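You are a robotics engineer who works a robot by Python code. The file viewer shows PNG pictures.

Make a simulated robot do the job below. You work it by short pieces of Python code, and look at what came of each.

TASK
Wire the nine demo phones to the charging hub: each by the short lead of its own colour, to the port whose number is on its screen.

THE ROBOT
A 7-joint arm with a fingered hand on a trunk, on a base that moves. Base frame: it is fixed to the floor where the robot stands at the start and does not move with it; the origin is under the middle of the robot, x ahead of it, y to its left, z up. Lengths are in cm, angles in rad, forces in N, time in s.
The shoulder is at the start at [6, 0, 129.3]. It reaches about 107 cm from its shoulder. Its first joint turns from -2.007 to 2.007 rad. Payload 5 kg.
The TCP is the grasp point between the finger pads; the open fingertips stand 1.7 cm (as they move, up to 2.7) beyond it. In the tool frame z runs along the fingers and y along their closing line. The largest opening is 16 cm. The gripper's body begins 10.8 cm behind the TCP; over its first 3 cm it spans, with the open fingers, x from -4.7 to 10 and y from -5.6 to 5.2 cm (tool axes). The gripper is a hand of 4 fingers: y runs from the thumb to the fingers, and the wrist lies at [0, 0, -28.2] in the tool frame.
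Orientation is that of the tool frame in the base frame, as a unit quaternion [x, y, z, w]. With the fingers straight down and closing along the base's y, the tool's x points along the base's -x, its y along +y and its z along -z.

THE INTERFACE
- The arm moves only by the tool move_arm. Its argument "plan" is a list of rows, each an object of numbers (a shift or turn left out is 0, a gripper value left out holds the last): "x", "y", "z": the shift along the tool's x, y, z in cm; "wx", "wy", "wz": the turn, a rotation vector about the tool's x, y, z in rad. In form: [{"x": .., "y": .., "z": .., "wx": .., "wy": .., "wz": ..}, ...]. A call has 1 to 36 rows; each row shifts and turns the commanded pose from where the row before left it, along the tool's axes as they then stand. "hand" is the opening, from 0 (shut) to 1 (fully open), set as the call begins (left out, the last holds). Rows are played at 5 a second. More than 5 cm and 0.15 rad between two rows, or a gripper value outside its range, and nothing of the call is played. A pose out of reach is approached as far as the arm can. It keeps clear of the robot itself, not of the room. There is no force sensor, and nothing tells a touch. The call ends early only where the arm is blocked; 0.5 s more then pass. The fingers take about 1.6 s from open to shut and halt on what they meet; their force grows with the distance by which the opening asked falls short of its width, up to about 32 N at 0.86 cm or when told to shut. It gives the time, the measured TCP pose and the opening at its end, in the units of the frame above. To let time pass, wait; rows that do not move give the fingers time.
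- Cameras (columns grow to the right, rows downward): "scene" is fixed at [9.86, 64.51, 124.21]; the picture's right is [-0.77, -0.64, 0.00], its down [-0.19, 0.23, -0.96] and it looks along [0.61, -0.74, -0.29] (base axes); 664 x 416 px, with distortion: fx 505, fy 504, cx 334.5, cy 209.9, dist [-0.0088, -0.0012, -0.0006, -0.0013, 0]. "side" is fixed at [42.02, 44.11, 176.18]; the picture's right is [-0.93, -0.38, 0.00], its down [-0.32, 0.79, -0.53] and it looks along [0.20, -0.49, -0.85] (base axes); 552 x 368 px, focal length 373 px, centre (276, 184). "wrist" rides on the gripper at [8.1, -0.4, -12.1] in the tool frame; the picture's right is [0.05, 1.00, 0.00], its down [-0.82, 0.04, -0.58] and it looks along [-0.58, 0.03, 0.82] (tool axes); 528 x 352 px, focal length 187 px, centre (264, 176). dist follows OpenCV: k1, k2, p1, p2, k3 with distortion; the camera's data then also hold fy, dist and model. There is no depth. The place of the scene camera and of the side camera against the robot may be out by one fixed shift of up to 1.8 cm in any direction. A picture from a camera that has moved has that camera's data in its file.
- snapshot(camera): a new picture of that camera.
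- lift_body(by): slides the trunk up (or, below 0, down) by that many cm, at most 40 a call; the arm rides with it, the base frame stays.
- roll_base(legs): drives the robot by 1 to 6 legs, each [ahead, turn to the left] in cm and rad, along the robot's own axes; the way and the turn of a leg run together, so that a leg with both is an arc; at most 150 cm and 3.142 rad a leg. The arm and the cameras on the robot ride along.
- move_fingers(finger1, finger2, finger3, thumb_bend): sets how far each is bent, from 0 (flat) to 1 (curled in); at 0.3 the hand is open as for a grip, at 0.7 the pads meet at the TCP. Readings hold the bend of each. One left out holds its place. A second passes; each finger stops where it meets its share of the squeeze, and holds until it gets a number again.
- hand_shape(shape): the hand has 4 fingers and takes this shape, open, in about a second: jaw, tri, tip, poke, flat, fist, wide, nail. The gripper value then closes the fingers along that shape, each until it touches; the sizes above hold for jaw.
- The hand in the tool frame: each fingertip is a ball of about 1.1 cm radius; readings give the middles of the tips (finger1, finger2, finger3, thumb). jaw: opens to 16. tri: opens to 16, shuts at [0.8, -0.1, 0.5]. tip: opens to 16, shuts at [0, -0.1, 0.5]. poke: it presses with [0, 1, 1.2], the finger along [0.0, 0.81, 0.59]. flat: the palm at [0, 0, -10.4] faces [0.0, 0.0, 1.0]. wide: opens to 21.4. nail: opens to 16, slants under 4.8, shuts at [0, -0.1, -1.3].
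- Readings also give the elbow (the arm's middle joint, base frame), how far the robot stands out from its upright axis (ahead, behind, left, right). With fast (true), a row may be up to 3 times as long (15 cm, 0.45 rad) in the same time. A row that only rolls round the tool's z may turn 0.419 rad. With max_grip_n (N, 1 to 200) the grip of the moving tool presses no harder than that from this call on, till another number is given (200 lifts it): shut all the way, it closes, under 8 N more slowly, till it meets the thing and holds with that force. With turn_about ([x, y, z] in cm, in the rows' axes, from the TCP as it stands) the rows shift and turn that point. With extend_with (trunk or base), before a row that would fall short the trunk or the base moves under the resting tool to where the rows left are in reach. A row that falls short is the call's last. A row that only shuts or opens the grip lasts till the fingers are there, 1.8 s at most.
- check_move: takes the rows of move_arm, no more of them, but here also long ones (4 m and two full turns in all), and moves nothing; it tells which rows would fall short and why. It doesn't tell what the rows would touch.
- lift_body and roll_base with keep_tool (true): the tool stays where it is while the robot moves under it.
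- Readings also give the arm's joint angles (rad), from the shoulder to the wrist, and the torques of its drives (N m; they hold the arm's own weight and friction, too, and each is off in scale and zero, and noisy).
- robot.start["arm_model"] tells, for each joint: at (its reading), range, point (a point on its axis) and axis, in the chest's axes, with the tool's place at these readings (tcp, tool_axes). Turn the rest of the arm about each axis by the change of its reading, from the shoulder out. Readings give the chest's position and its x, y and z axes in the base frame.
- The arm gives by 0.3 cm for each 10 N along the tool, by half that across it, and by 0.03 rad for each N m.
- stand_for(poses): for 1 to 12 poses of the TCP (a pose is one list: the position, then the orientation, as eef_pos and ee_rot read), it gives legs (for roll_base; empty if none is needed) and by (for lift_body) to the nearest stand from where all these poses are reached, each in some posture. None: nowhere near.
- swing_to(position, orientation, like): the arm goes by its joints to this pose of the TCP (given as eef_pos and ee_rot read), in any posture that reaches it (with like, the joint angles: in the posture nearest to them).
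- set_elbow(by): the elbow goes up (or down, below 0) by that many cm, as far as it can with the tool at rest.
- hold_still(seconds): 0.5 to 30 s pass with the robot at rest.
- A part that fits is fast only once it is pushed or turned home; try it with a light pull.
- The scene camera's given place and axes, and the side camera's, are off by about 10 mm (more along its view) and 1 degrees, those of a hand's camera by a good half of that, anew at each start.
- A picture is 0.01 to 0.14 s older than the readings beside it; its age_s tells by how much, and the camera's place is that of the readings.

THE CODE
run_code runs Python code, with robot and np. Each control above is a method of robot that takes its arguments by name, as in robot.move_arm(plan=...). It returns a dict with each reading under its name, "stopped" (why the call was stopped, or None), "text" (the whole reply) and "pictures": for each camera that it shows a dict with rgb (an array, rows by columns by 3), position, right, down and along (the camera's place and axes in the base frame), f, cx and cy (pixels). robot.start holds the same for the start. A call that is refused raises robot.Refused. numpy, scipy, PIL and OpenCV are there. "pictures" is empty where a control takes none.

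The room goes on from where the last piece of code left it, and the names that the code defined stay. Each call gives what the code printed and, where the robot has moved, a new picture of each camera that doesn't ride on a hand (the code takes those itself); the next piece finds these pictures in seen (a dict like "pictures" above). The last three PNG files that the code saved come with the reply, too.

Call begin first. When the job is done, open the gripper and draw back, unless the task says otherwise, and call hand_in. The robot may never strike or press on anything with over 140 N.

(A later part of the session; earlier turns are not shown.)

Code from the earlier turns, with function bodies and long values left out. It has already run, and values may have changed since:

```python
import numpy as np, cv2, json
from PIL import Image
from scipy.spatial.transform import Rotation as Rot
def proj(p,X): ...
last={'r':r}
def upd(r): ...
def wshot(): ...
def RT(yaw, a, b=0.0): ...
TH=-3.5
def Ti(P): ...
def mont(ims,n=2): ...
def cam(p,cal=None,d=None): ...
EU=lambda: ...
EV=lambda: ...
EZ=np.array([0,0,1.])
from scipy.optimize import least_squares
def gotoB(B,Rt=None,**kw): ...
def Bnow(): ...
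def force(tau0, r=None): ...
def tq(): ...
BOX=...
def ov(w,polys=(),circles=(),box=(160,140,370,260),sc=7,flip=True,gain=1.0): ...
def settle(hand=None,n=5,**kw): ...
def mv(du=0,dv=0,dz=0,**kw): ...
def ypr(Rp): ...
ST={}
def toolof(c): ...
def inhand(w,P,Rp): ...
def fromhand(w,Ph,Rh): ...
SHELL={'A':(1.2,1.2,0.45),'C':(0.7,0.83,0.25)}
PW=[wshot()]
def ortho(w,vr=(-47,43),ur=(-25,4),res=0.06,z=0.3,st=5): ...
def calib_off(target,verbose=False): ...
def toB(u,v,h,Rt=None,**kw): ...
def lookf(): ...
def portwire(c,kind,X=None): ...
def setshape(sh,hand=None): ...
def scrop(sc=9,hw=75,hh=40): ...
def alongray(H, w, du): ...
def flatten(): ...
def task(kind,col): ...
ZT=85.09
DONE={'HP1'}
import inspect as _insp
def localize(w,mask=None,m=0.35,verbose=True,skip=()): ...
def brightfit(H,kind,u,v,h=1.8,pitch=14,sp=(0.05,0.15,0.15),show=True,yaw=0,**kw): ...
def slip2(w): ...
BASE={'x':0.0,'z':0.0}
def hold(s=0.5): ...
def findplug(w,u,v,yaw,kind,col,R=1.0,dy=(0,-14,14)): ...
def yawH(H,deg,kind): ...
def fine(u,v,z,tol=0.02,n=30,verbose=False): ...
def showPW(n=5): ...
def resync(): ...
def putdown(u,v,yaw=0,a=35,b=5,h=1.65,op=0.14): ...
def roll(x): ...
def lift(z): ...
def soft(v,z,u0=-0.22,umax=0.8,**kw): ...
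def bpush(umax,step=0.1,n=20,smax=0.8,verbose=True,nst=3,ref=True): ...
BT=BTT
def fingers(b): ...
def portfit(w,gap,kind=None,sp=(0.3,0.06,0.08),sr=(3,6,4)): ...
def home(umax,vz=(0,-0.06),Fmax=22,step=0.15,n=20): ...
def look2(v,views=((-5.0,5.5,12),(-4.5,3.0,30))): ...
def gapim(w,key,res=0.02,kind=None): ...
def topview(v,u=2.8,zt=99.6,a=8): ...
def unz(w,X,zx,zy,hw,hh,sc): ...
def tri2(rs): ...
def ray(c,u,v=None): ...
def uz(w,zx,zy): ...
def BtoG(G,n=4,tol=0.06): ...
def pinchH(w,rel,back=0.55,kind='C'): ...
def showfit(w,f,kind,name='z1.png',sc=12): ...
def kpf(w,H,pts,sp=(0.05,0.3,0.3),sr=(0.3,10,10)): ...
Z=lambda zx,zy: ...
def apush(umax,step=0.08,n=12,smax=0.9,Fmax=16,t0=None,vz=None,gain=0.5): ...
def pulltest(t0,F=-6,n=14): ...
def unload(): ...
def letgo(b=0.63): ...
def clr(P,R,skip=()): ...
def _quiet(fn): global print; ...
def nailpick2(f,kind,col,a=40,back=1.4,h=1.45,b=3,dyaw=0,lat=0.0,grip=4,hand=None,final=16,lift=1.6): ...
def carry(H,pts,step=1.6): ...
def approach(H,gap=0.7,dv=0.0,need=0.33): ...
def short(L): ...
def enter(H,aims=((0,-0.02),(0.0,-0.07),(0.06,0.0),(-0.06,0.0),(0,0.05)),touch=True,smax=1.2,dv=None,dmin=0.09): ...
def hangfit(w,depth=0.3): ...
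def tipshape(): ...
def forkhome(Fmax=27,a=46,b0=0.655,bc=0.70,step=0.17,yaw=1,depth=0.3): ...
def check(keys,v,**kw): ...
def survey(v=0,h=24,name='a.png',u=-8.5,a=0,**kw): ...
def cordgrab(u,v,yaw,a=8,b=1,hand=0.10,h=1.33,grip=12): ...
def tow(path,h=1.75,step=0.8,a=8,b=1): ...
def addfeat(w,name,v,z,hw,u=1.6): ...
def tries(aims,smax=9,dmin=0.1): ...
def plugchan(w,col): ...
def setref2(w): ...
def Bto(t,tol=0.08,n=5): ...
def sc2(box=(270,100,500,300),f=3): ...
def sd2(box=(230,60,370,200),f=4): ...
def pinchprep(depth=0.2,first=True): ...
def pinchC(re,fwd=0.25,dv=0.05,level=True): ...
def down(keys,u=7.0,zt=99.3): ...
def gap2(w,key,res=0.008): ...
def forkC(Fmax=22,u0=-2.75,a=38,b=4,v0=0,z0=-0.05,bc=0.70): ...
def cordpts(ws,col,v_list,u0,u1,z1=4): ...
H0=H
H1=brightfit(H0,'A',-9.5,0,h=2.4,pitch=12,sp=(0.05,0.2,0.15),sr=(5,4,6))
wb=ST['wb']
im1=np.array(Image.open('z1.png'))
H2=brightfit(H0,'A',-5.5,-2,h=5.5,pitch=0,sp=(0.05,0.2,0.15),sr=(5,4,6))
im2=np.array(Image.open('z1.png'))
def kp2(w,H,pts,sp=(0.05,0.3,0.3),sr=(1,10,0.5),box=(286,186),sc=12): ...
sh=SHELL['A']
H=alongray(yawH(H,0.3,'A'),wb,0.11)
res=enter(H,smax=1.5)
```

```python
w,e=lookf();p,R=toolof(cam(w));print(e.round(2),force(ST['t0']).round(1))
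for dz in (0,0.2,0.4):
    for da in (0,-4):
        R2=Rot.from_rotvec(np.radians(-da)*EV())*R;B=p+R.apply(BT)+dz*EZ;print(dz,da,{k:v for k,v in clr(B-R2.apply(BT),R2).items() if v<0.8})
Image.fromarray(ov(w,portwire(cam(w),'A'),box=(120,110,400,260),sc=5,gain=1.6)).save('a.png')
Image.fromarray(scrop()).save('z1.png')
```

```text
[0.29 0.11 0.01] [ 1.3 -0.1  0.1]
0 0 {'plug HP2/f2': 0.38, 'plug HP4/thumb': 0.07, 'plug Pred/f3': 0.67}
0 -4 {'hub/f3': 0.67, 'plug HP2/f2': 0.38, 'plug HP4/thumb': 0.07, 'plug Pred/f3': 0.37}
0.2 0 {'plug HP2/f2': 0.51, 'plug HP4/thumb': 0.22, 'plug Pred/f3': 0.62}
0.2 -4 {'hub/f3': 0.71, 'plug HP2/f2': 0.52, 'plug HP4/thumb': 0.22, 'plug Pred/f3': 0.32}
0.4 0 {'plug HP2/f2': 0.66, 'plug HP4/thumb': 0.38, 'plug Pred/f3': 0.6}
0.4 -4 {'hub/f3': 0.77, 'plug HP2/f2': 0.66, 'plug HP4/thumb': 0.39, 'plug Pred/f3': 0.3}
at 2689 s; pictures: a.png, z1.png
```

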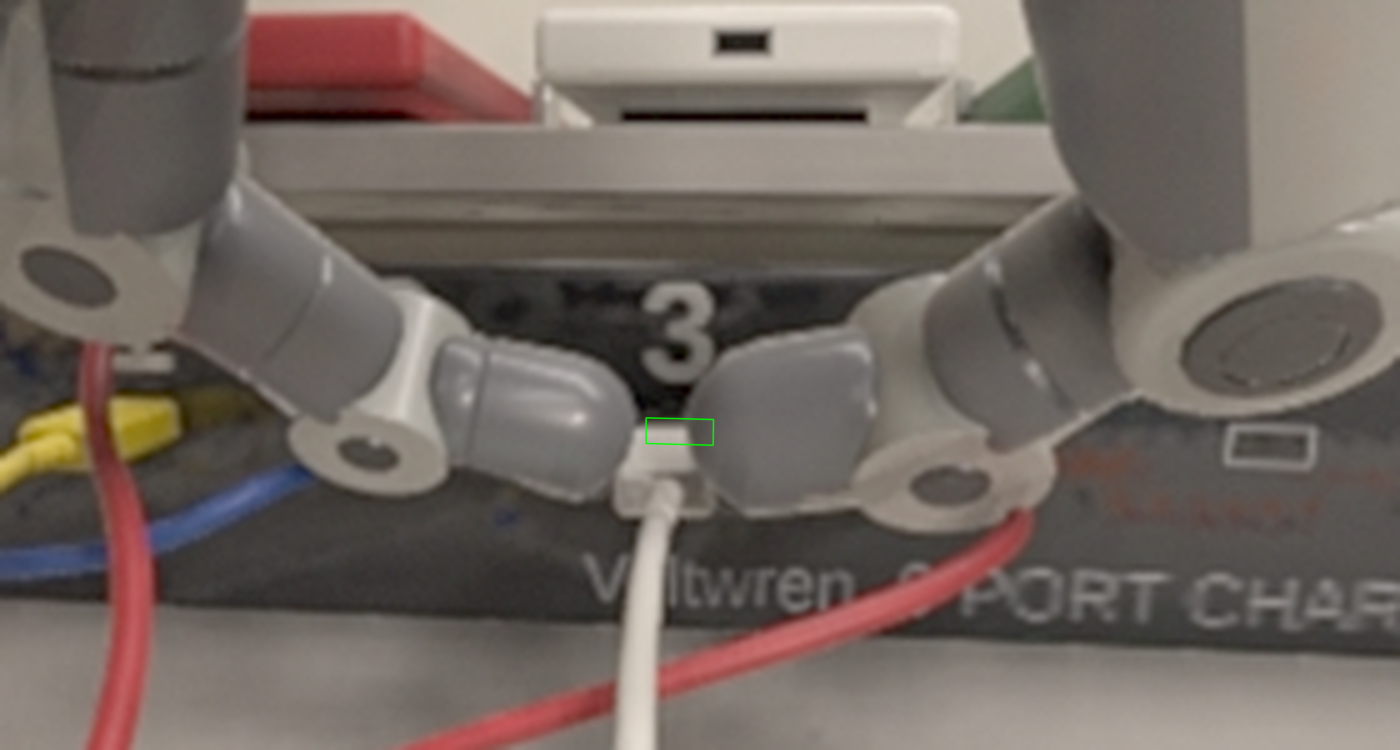

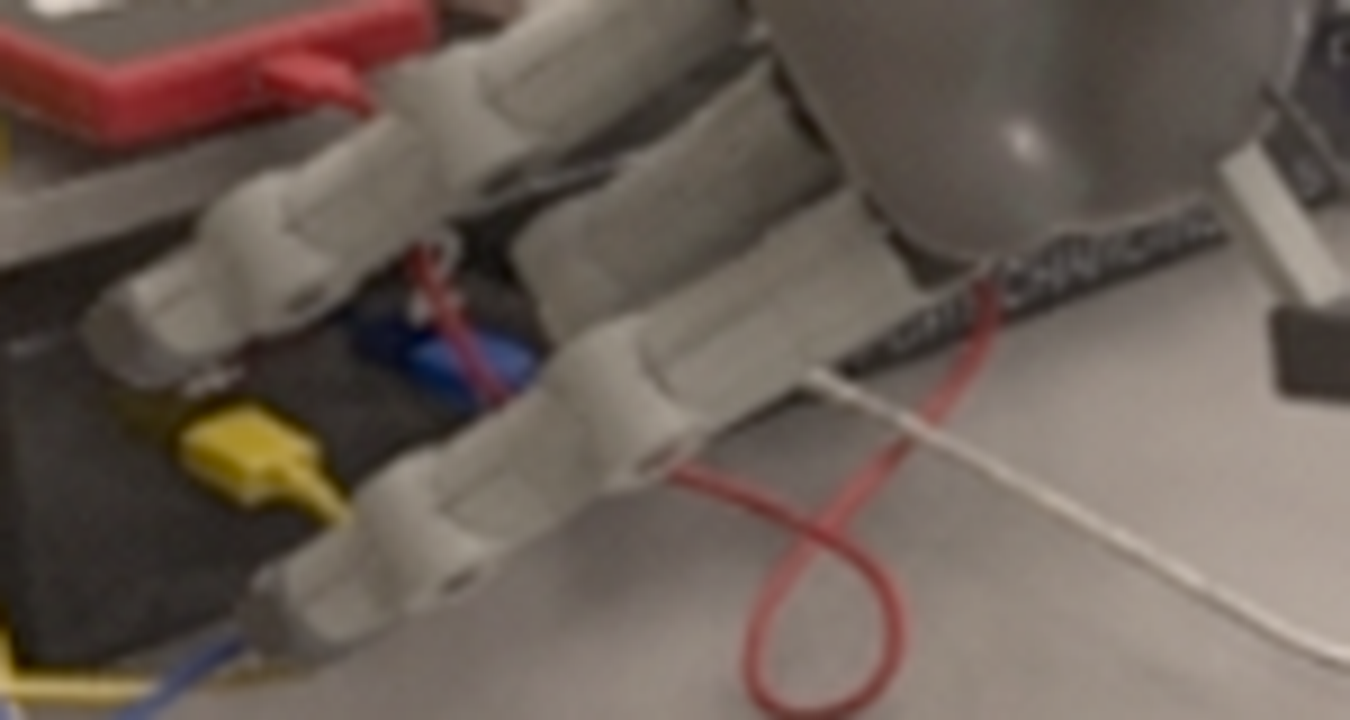

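```python
unload();w,e=lookf();setref2(w);o=[w];t0=tq()
for i in range(3):
    mv(0.02,-0.02,0.12,check=False);w,e=lookf();o.append(w);print(e.round(2),slip2(w).round(1),force(t0).round(1))
why,L=bpush(0.6,smax=2.5,nst=3);o.append(ST['w'])
Image.fromarray(mont([ov(x,portwire(cam(x),'A'),box=(248,146,284,186),sc=8,gain=1.7) for x in o],len(o))).save('a.png')
```

```text
[0.24 0.09 0.04] [-0.3 -0.  -0.1] [ 2.3 -0.2  2. ]
[0.24 0.06 0.11] [-0.6 -0.1 -0.1] [ 1.4 -0.7  2.6]
[0.24 0.01 0.29] [-1.9 -0.1 -0. ] [4.4 0.1 1.4]
   stall [0.32 0.01 0.32|-0.4 -0.0] [0.34 0.01 0.31|-0.3 -0.0] [0.34 0.01 0.29|-0.1 -0.0] [0.34 0.01 0.29|-0.1 -0.0]
at 2694 s; pictures: scene, side, a.png
```

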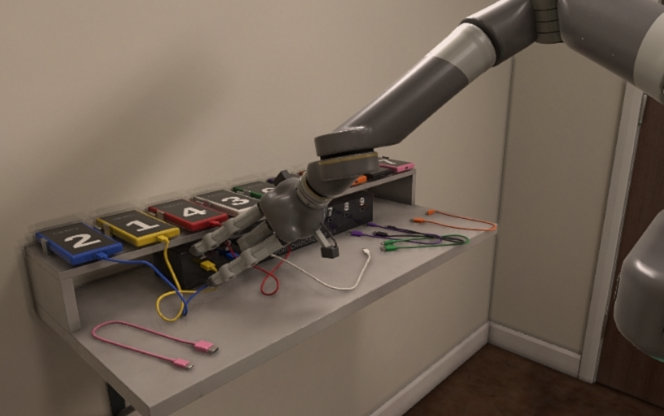

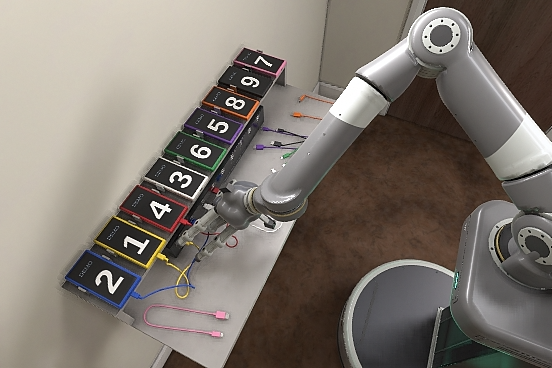

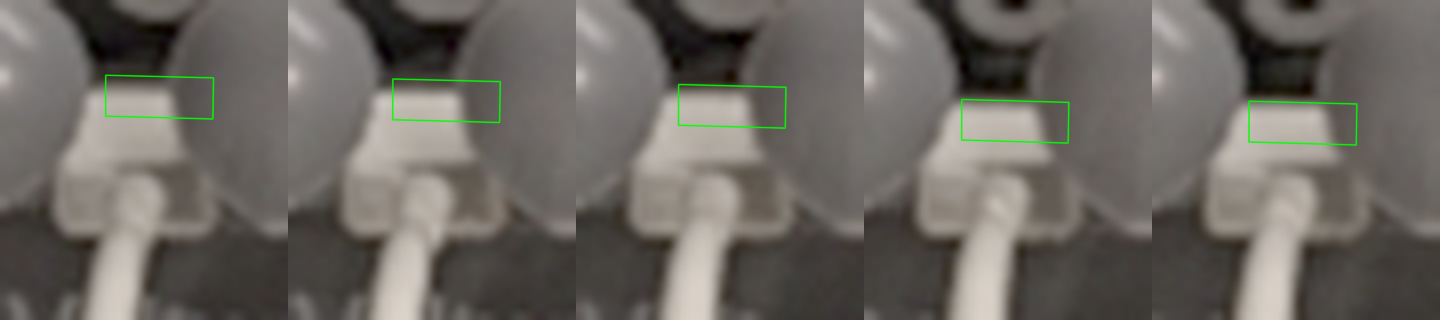

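```python
setref2(ST['w']);why,L=apush(0.5,n=4,Fmax=3.5,smax=1.5);unload();r=settle(0.10);w=wshot();localize(w,skip=ST['skip'],verbose=False)
Image.fromarray(mont([ov(x,portwire(cam(x),'A'),box=(244,142,288,192),sc=8,gain=1.7) for x in (PW[0],PW[-1],w)],3)).save('a.png')
```

```text
force [0.34 0.01 0.28|0.0 -0.0|-5 -1 1] [0.34 0.01 0.27|0.0 -0.1|2 1 -2] [0.34 0.02 0.25|0.3 -0.0|3 2 -2] [0.37 0.03 0.25|0.3 -0.0|4 2 -2]
at 2701 s; pictures: scene, side, a.png
```

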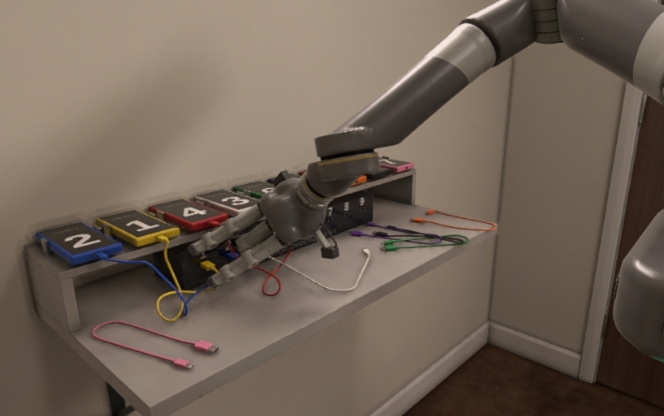

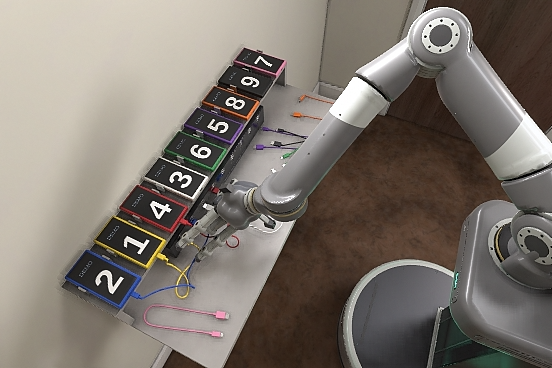

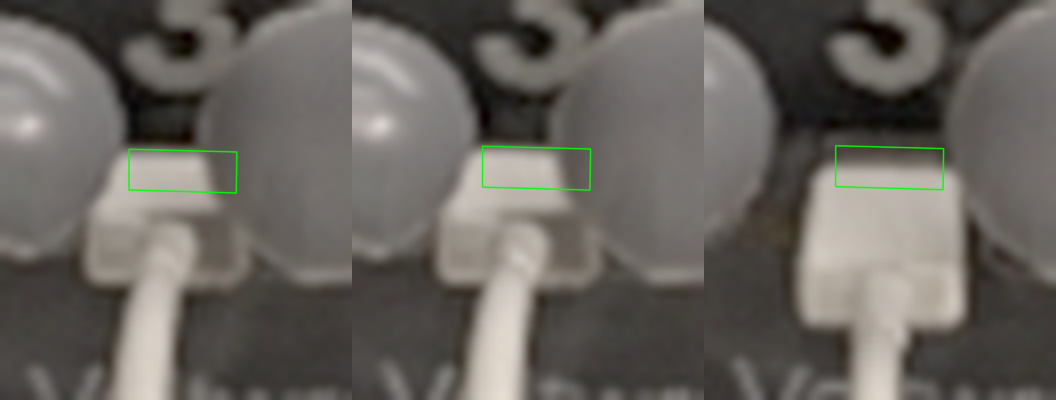

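```python
mv(-0.6,0,0.8,check=False,step=0.5);mv(-2.5,0,0.6,step=1.0);roll(-BASE['x'])
upd(robot.move_arm(plan=[{}],max_grip_n=200));fingers(0.655);tipshape()
for a_ in (42,46,50):
  for b_ in (0,4):
    R_=RT(TH+1,a_,b_)
    print(a_,b_,[{k:v for k,v in clr(ST['port']+du*EU()+dz*EZ-R_.apply(BT),R_).items() if v<0.9} for du,dz in ((-4.4,1.9),(-4.1,-0.5),(-2.8,0))])
```

```text
42 0 [{}, {}, {'plug HP2/f2': 0.6, 'plug Pred/f3': 0.78}]
42 4 [{}, {}, {'plug HP2/f2': 0.77, 'plug Pred/f3': 0.56}]
46 0 [{}, {}, {'plug HP2/f2': 0.61}]
46 4 [{}, {}, {'plug HP2/f2': 0.77, 'plug Pred/f3': 0.87}]
50 0 [{}, {}, {'plug HP2/f2': 0.63}]
50 4 [{}, {}, {'plug HP2/f2': 0.77}]
at 2707 s; pictures: scene, side
```

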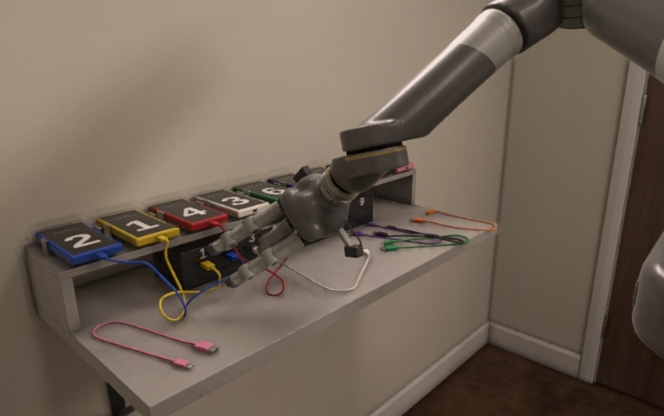

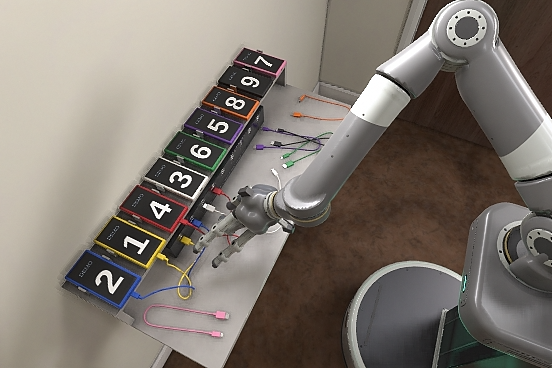

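```python
why,L=forkhome(a=48)
w,P,Rq=ST['whang'];showfit(w,(P,Rq),'A',sc=10)
```

```text
hang yaw 5 pitch 14 rear [-2.66 -0.26 -0.74] score 0.440
   far [-3.60 -0.05 -0.33|-1 -1 2|2.28] [-3.53 -0.05 -0.27|-1 -0 2|2.28] [-3.24 -0.04 -0.21|0 -1 1|2.28] [-3.07 0.17 -0.14|0 -0 1|2.22] [-2.84 0.20 -0.01|-2 -1 2|2.40] [-2.77 0.01 0.02|-0 -1 1|2.45] [-2.68 0.09 -0.01|-1 -1 2|2.44] [-2.45 0.11 -0.15|-1 -2 3|2.31]
at 2727 s; pictures: scene, side, a.png, z1.png
```

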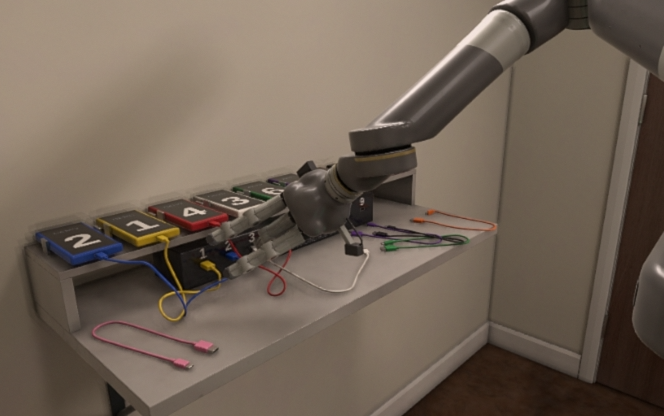

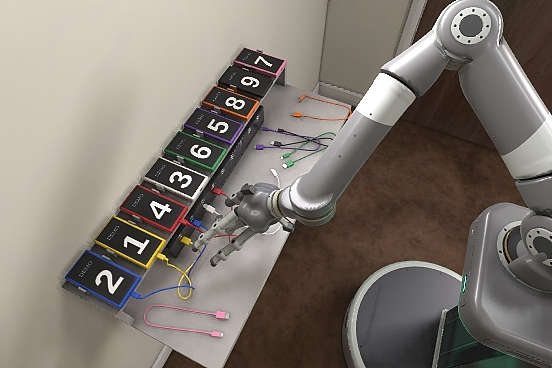

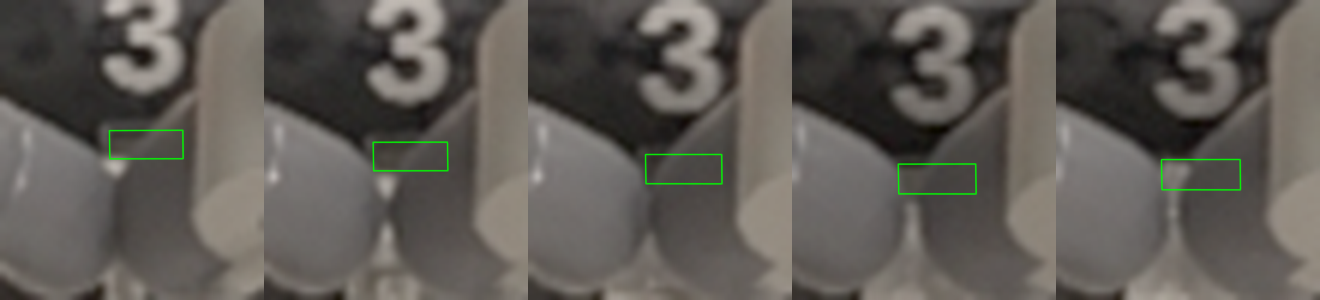

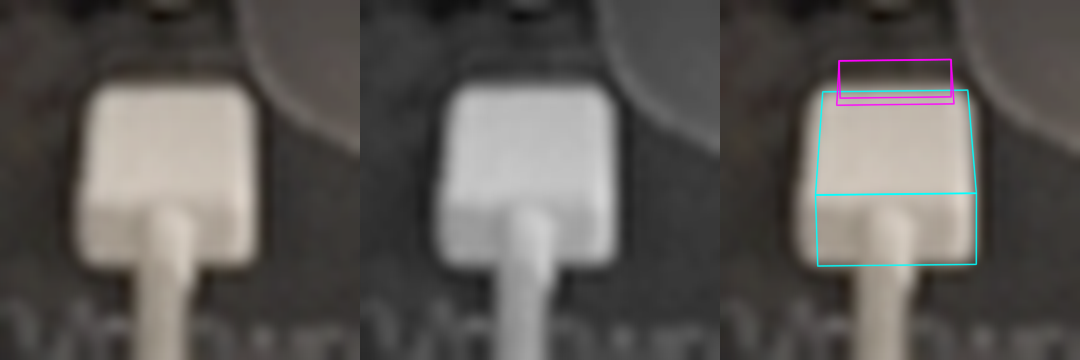

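```python
fingers(0.62);R_=RT(TH+1,46,4);gotoB(ST['port']-4.6*EU()+1.5*EZ,R_,step=1.0,pad=1);hold();w=calib_off(None);localize(w,skip=ST['skip'],verbose=False)
Image.fromarray(ov(w,portwire(cam(w),'A'),box=(224,140,304,220),sc=9,gain=1.5)).save('a.png');Image.fromarray(sd2((185,180,245,240),12)).save('z1.png')
```

```text
at 2729 s; pictures: scene, side, a.png, z1.png
```

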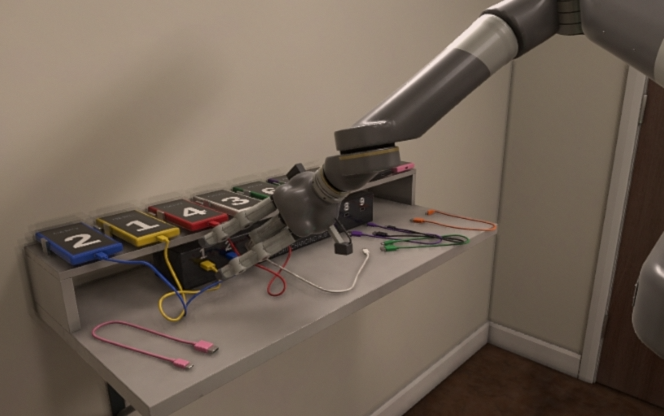

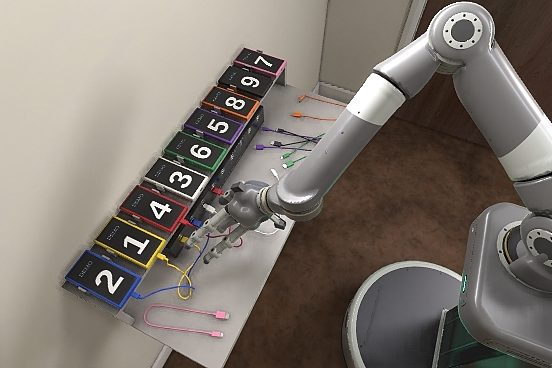

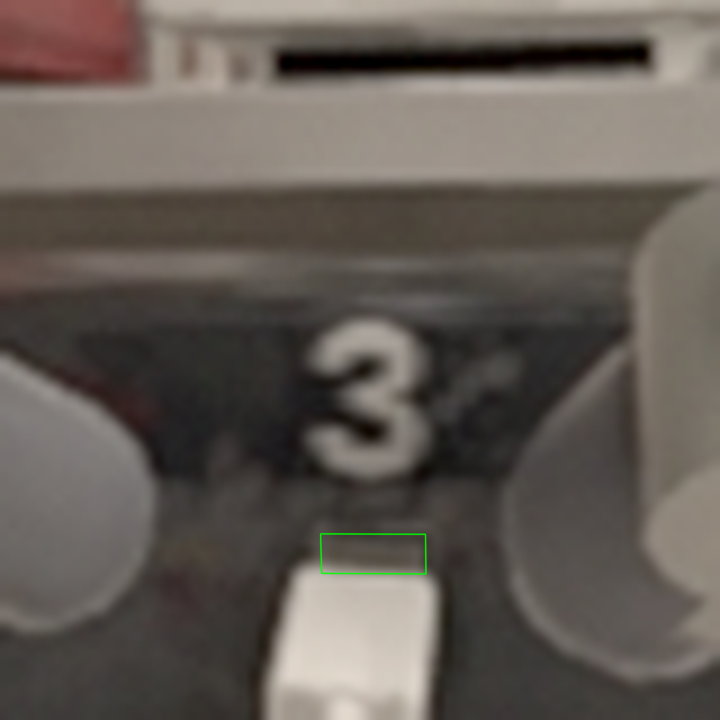

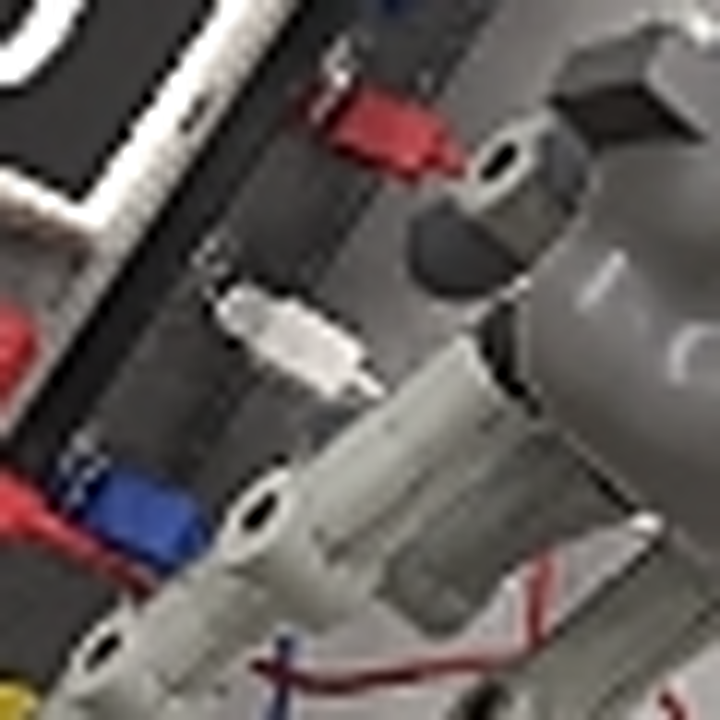

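```python
exec(_insp.getsource(hangfit).replace('np.arange(-14,6.1,1)','np.arange(-26,6.1,1)'))
upd(robot.move_arm(plan=[{}],max_grip_n=32));setshape('tip',0.17);flatten();print(last['r']['fingertips'])
gotoB(ST['port']-4.4*EU()+0.8*EZ,RT(TH+1,46,4),step=1.0,pad=1);hold();w=calib_off(None);localize(w,skip=ST['skip'],verbose=False)
for d_ in (0.05,0.25,0.15): P,Rq,re=hangfit(w,d_)
showfit(w,(P,Rq),'A',sc=10)
```

```text
idle [2.96, 12.38, -1.35] [-2.97, 12.67, -1.69]
[[2.96, 12.38, -1.35], [0.05, 2.44, 0.47], [-2.97, 12.67, -1.69], [-0.03, -2.68, 0.44]]
  hang yaw 5 pitch -6 rear [-2.98 -0.27  0.32] score 0.012
  hang yaw 5 pitch -6 rear [-2.78 -0.27  0.32] score 0.013
  hang yaw 5 pitch -6 rear [-2.88 -0.27  0.32] score 0.013
at 2739 s; pictures: scene, side, z1.png
```

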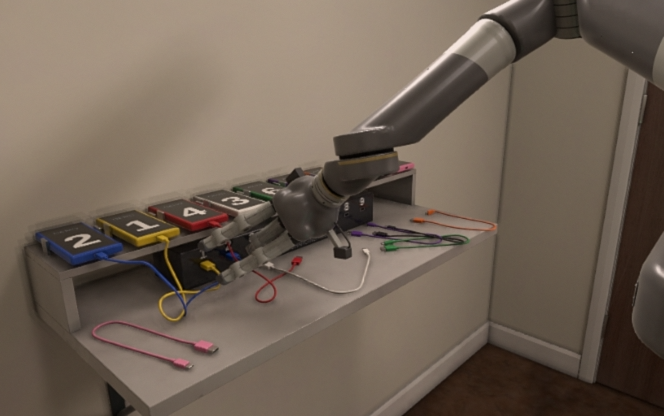

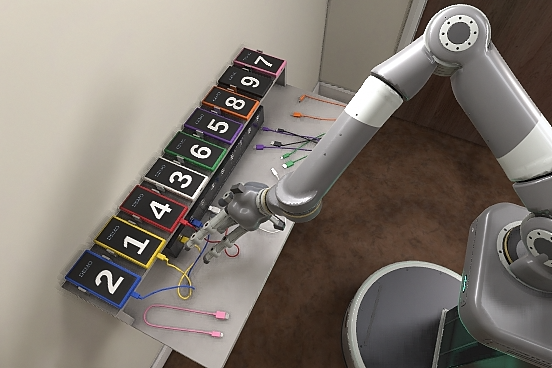

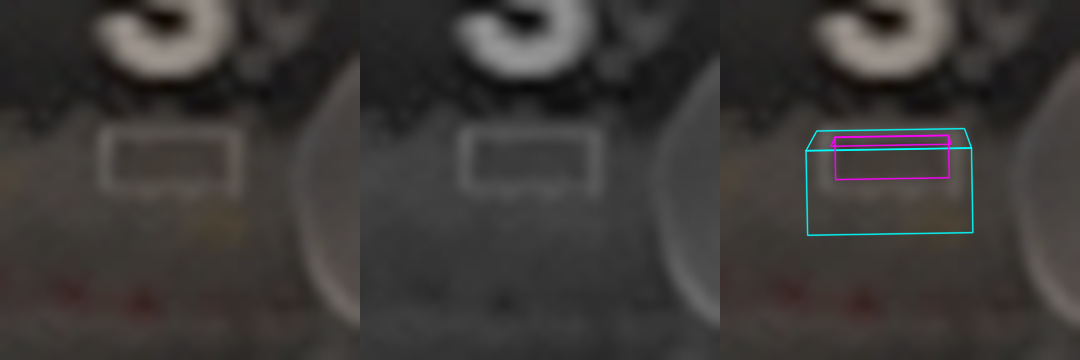

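```python
DONE.discard('HP4');BOX.pop('plug HP4',None)
mv(-3,0,0.5,step=0.7,check=False);c1=sc2((170,200,400,330),4)
mv(-4,0,3,step=1.0,check=False);c2=sc2((170,200,400,330),4)
Image.fromarray(np.vstack([c1,c2])).save('z1.png')
```

```text
at 2742 s; pictures: scene, side, z1.png
```

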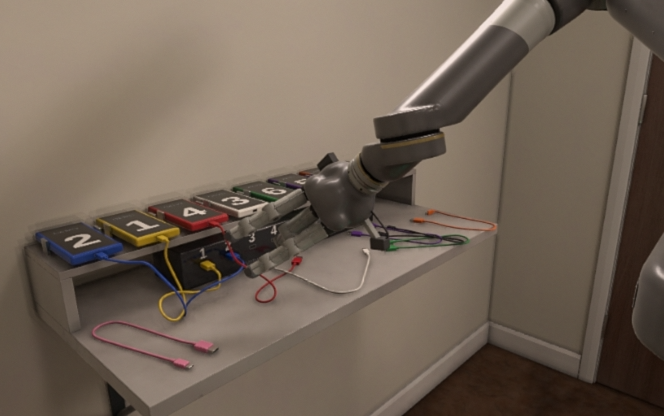

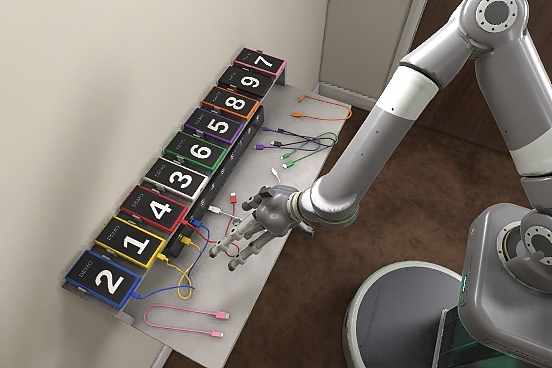

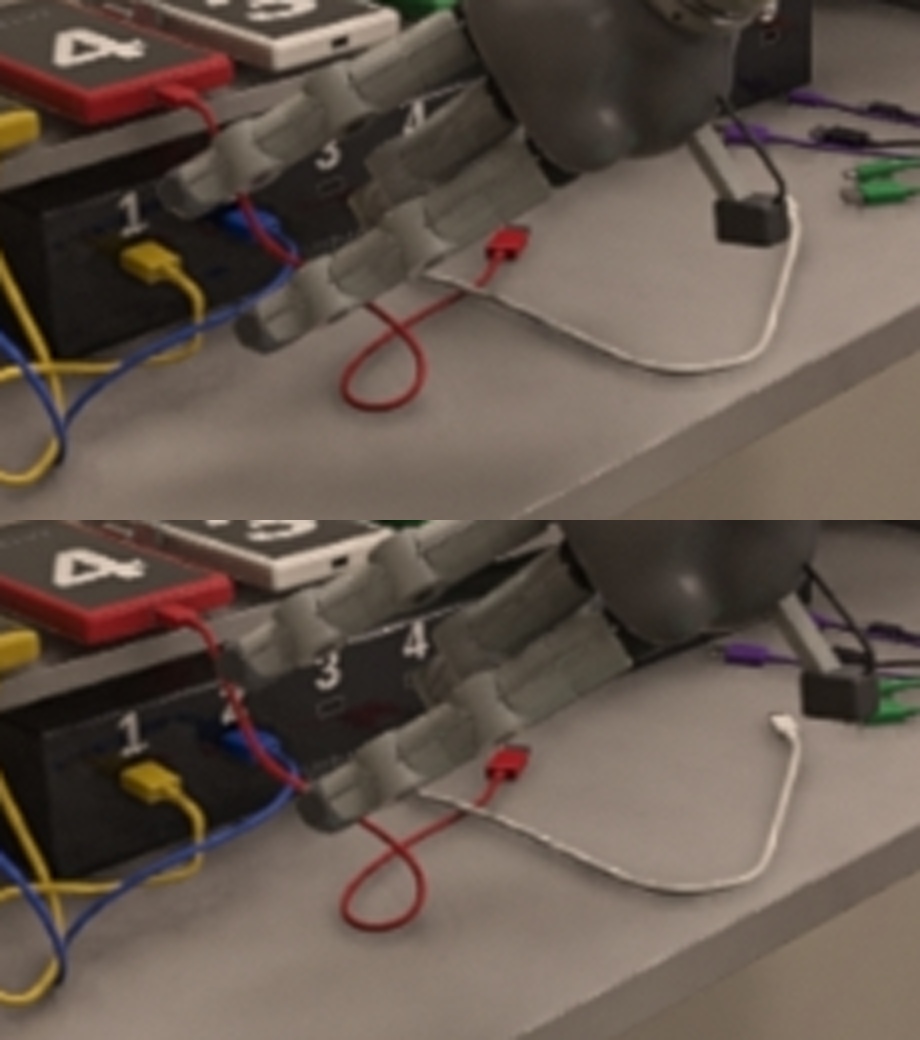

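```python
_setshape1=setshape
def setshape(sh,hand=None):
    b=Ti(Bnow())
    if b[2]<ZT+8 or (b[0]>-9 and b[2]<ZT+18): raise RuntimeError('too near for a shape change')
    return _setshape1(sh,hand)
toB(-13,5,12,RT(TH,20,2));fingers(0.45);toB(-6,3,14,RT(TH,5,0),pad=1);w=wshot();print(localize(w,skip=DONE))
Image.fromarray(ortho(w,vr=(-16,22),ur=(-22,3),res=0.03,st=2)).save('a.png')
```

```text
loc ['H3', 'Dred', 'H4', 'Pwhite', 'Dwhite', 'H5', 'Dgreen', 'H8'] rms 0.06 d [-0.01 -0.01 -0.  ] [0.02 0.01 0.03]
8
at 2745 s; pictures: scene, side, a.png
```

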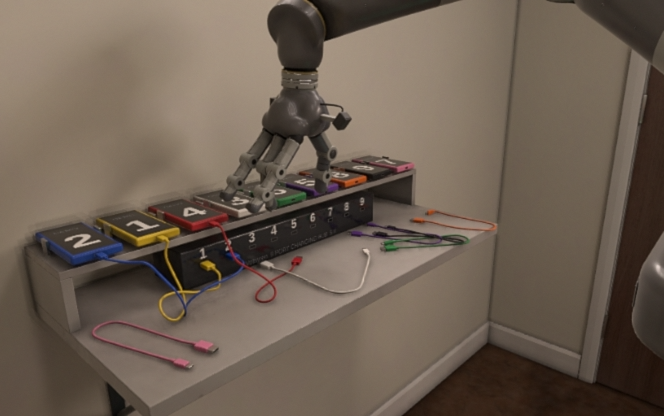

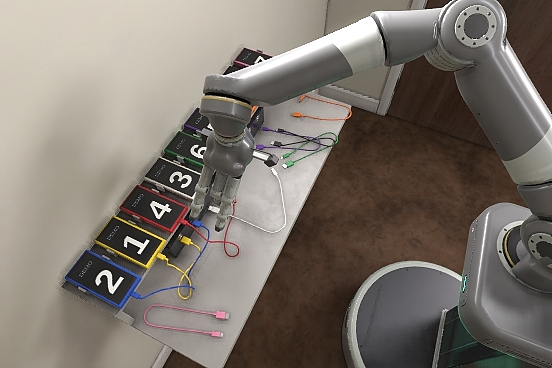

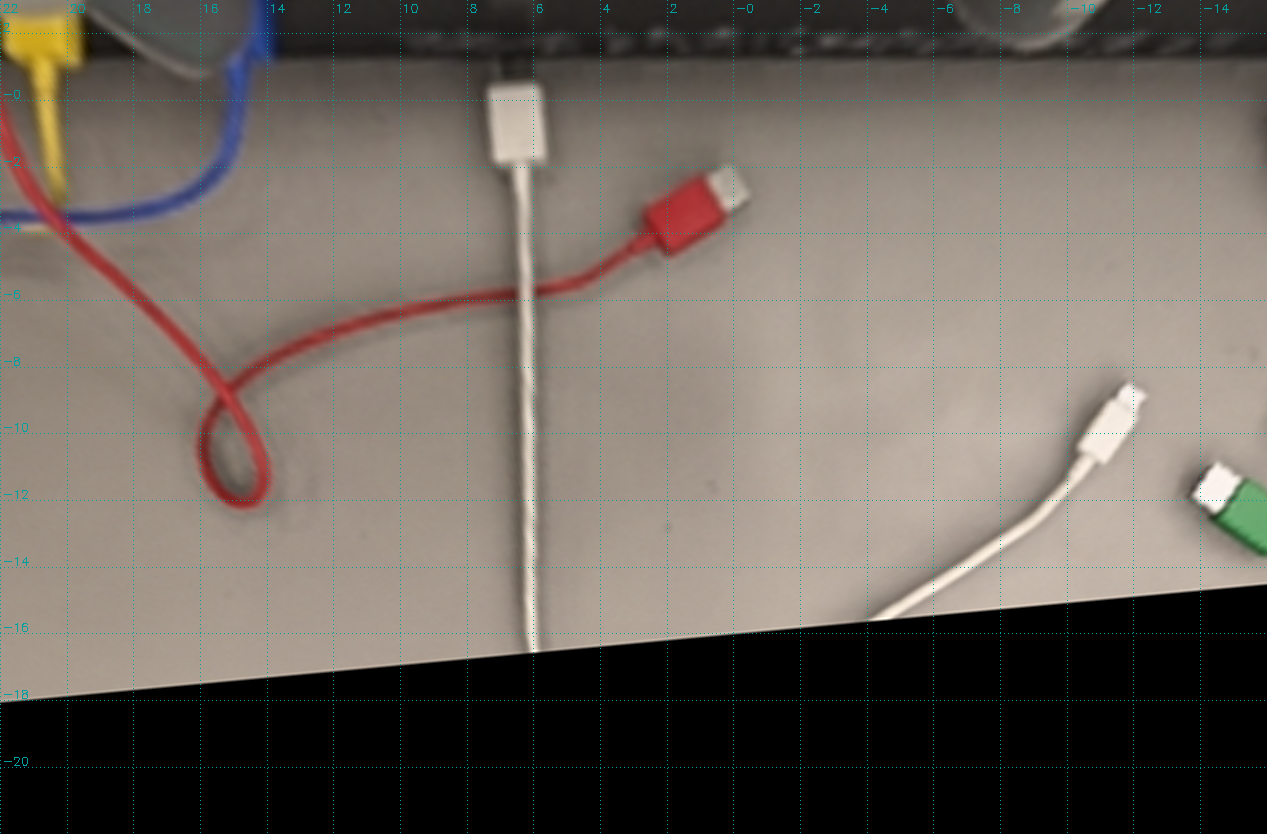

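```python
toB(-14,6,14,RT(TH,10,3));setshape('nail',0.08);flatten();task('A','white')
ws=cordgrab(-14.5,6.1,0,a=10,b=5,hand=0.08,h=1.33,grip=8)
tow([(-18,5.3,3),(-23,3.5,8)],h=1.6,step=0.6,a=10,b=5);ws.append(wshot());s1=sc2((220,230,430,330),4)
Image.fromarray(mont([ov(x,box=(214,110,314,230),sc=3,gain=1.3) for x in ws],4)).save('a.png');Image.fromarray(s1).save('z1.png')
```

```text
idle [2.96, 12.68, -1.7] [-2.96, 12.36, -1.38]
  idle [2.95, 12.55, -1.5] [-3.02, 12.15, -1.24]
  grab h 1.33 Fz -5 gap 0.34
at 2778 s; pictures: scene, side, a.png, z1.png
```

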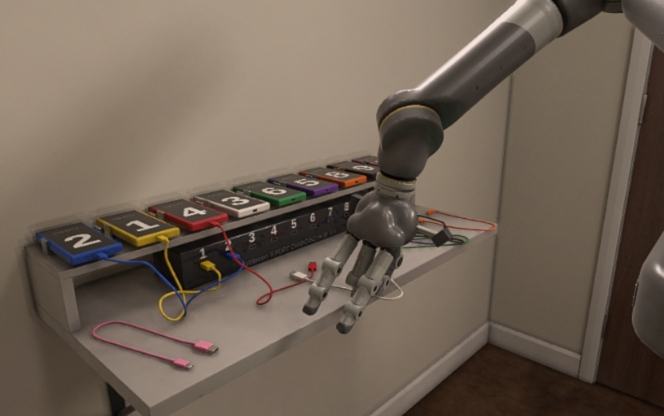

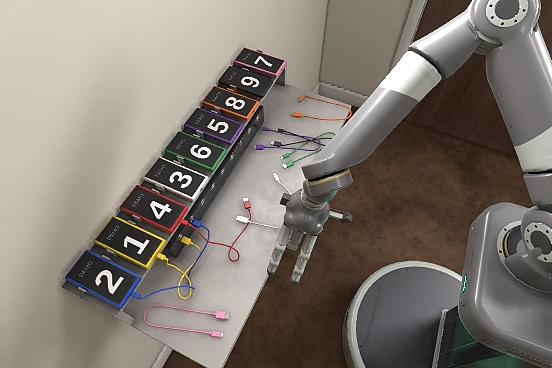

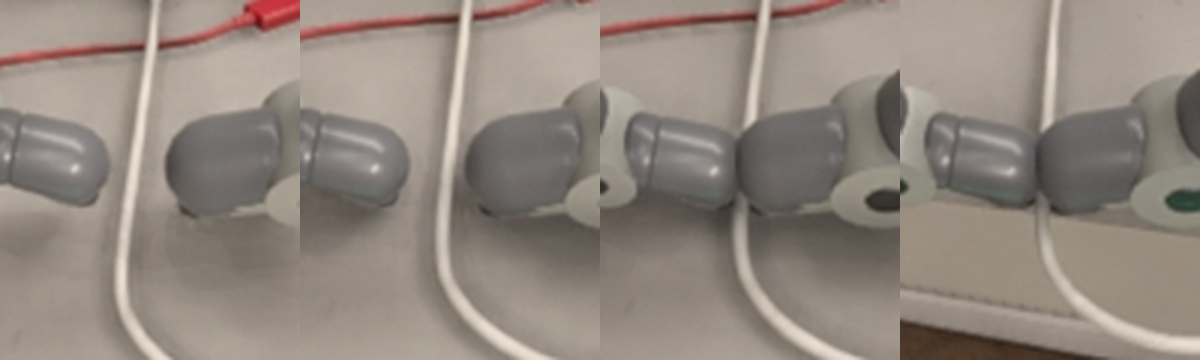

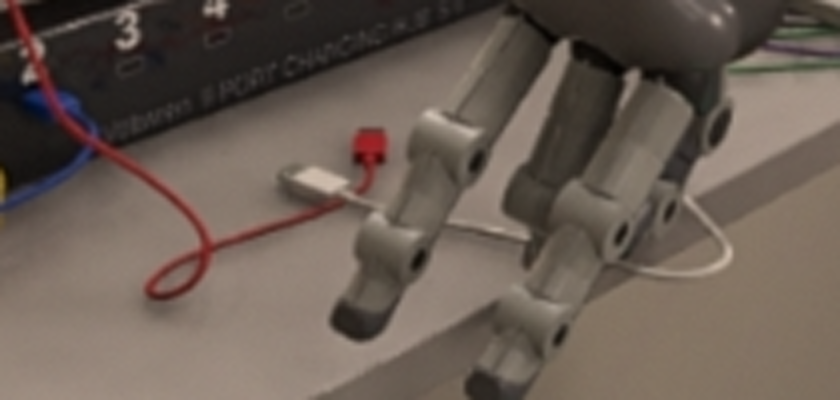

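```python
tow([(-23,3.5,8)],h=3.5,step=0.6,a=10,b=5);tow([(-20,4,5)],h=3.5,step=0.5,a=10,b=5);tow([(-20,4,5)],h=1.5,step=0.5,a=10,b=5)
settle(0.08,max_grip_n=14);mv(0,0,4,step=0.8);toB(-8,3,9,RT(TH,8,3),pad=1);w=wshot();print(localize(w,skip=DONE))
Image.fromarray(ortho(w,vr=(-16,22),ur=(-20,2),res=0.03,st=2)).save('a.png')
```

```text
loc ['H3', 'HP3', 'H4', 'HP4', 'Pwhite', 'Dwhite', 'H5*0.6', 'Pgreen*0.5', 'Dgreen*0.6', 'Ppurple', 'H8', 'HP8', 'HP9'] rms 0.09 d [-0.01 -0.11  0.03] [ 0.05  0.05 -0.1 ]
13
at 2787 s; pictures: scene, side, a.png
```

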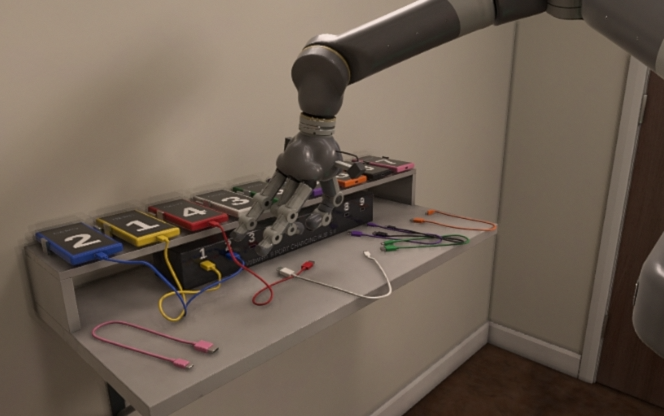

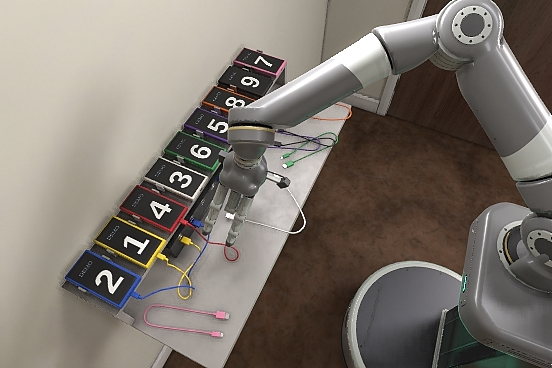

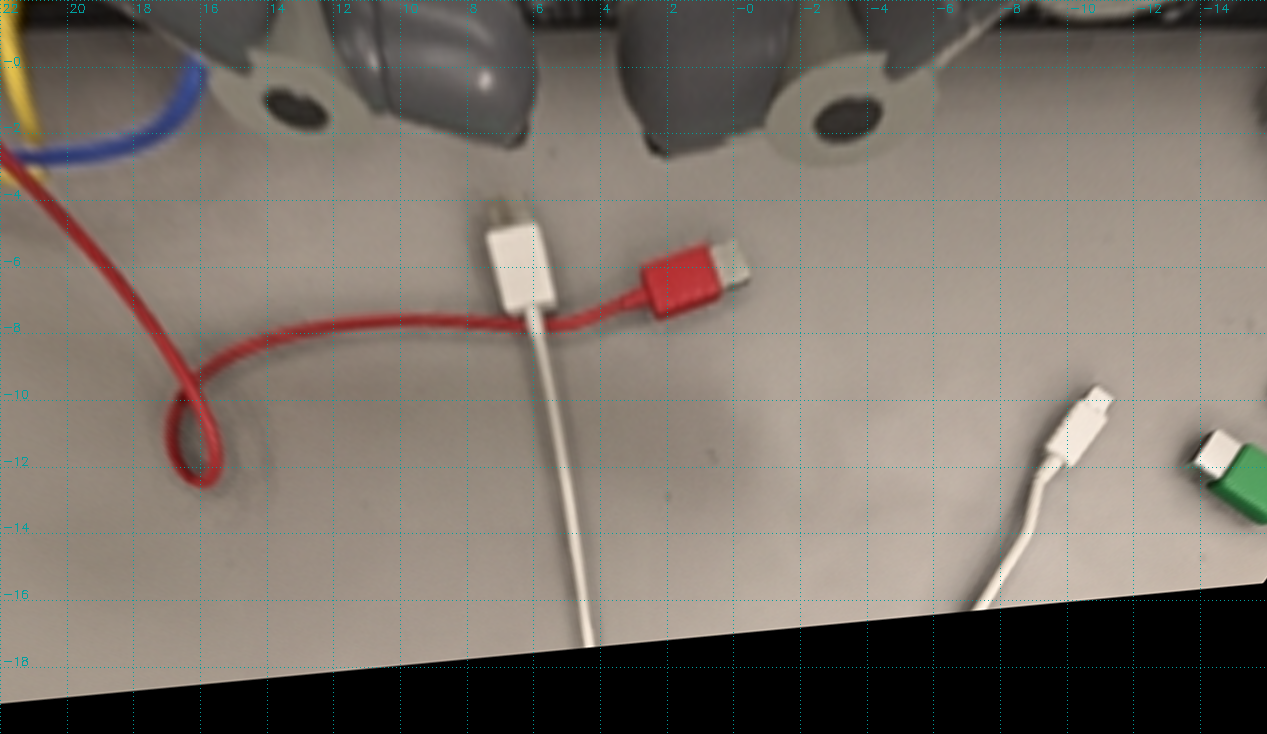

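```python
settle(0.0,max_grip_n=5);flatten();Rk=RT(TH+15,33,6)
toB(-3.9,2.4,7,Rk);toB(-3.9,2.4,3,step=1.2,pad=1);calib_off(None,True);t0=tq();toB(-3.9,2.4,1.42,step=0.4,pad=1);print(force(t0).round(1));o=[wshot()]
for u,v in ((-6.5,2.4),(-9,2.0),(-11,1.4)):
    toB(u,v,1.42,step=0.5);o.append(wshot());print(force(t0).round(1))
Image.fromarray(mont([ov(x,box=(184,130,344,260),sc=2,gain=1.3) for x in o],4)).save('z1.png')
mv(0.5,0,3,step=0.8);toB(-9,3,9,RT(TH,8,3),pad=1);w=wshot();localize(w,skip=DONE,verbose=False)
Image.fromarray(ortho(w,vr=(-16,22),ur=(-20,2),res=0.03,st=2)).save('a.png')
```

```text
idle [3.03, 12.41, -1.44] [-2.96, 12.41, -1.39]
off [ 0.1  -0.15 -0.1 ] 7
[-2.1 -0.2  1.3]
[-0.   1.4 -1.7]
[-0.4  1.3 -4.1]
[ 2.3  2.9 -6.2]
at 2805 s; pictures: scene, side, z1.png, a.png
```

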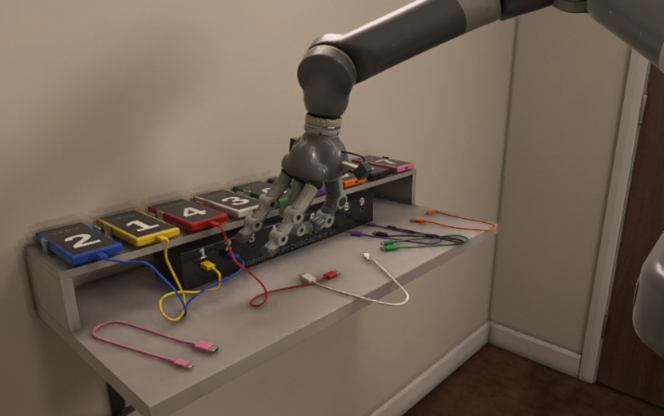

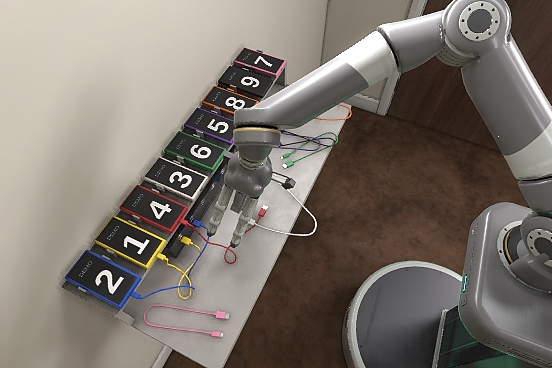

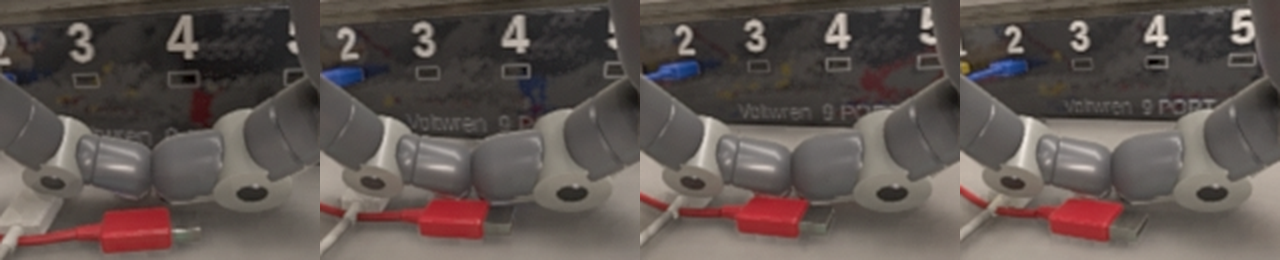

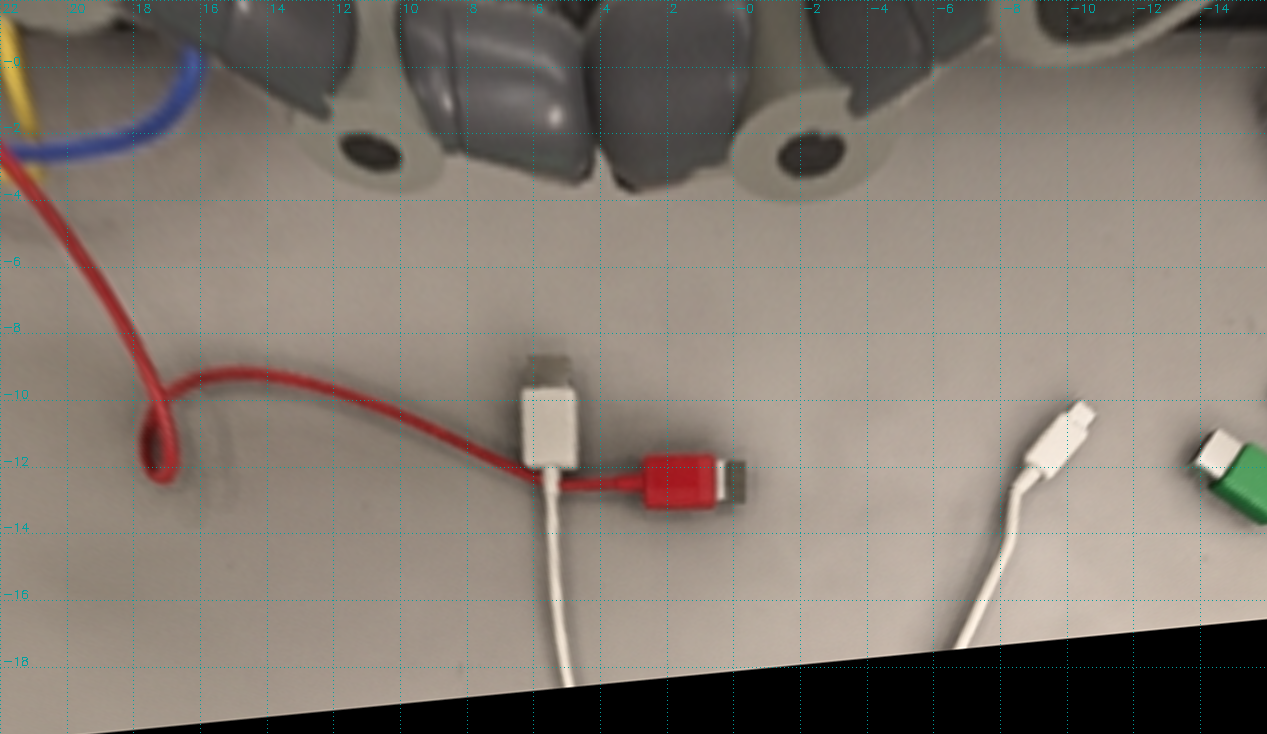

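```python
ws=cordgrab(-10.8,5.5,0,a=10,b=4,hand=0.105,h=1.42,grip=12)
if ws[-1]['tips'][1][1]-ws[-1]['tips'][3][1]>2.8:
    mv(0,0,1.5,step=0.6);tow([(-8,3,5),(-6.3,-1.5,8)],h=3.0,step=0.8,a=12,b=5);calib_off(None);toB(-6.3,-1.5,1.45,RT(TH+8,10,4),step=0.4,pad=1);settle(0.105,max_grip_n=14);mv(0,0,3,step=0.8)
    toB(-9,1,9,RT(TH,8,3),pad=1);w=wshot();localize(w,skip=DONE,verbose=False);Image.fromarray(ortho(w,vr=(-16,22),ur=(-20,2),res=0.03,st=2)).save('a.png')
```

```text
idle [3.06, 12.49, -1.55] [-3.02, 10.49, 0.07]
  grab h 1.3199999999999998 Fz -2 gap 1.58
at 2833 s; pictures: scene, side, a.png
```

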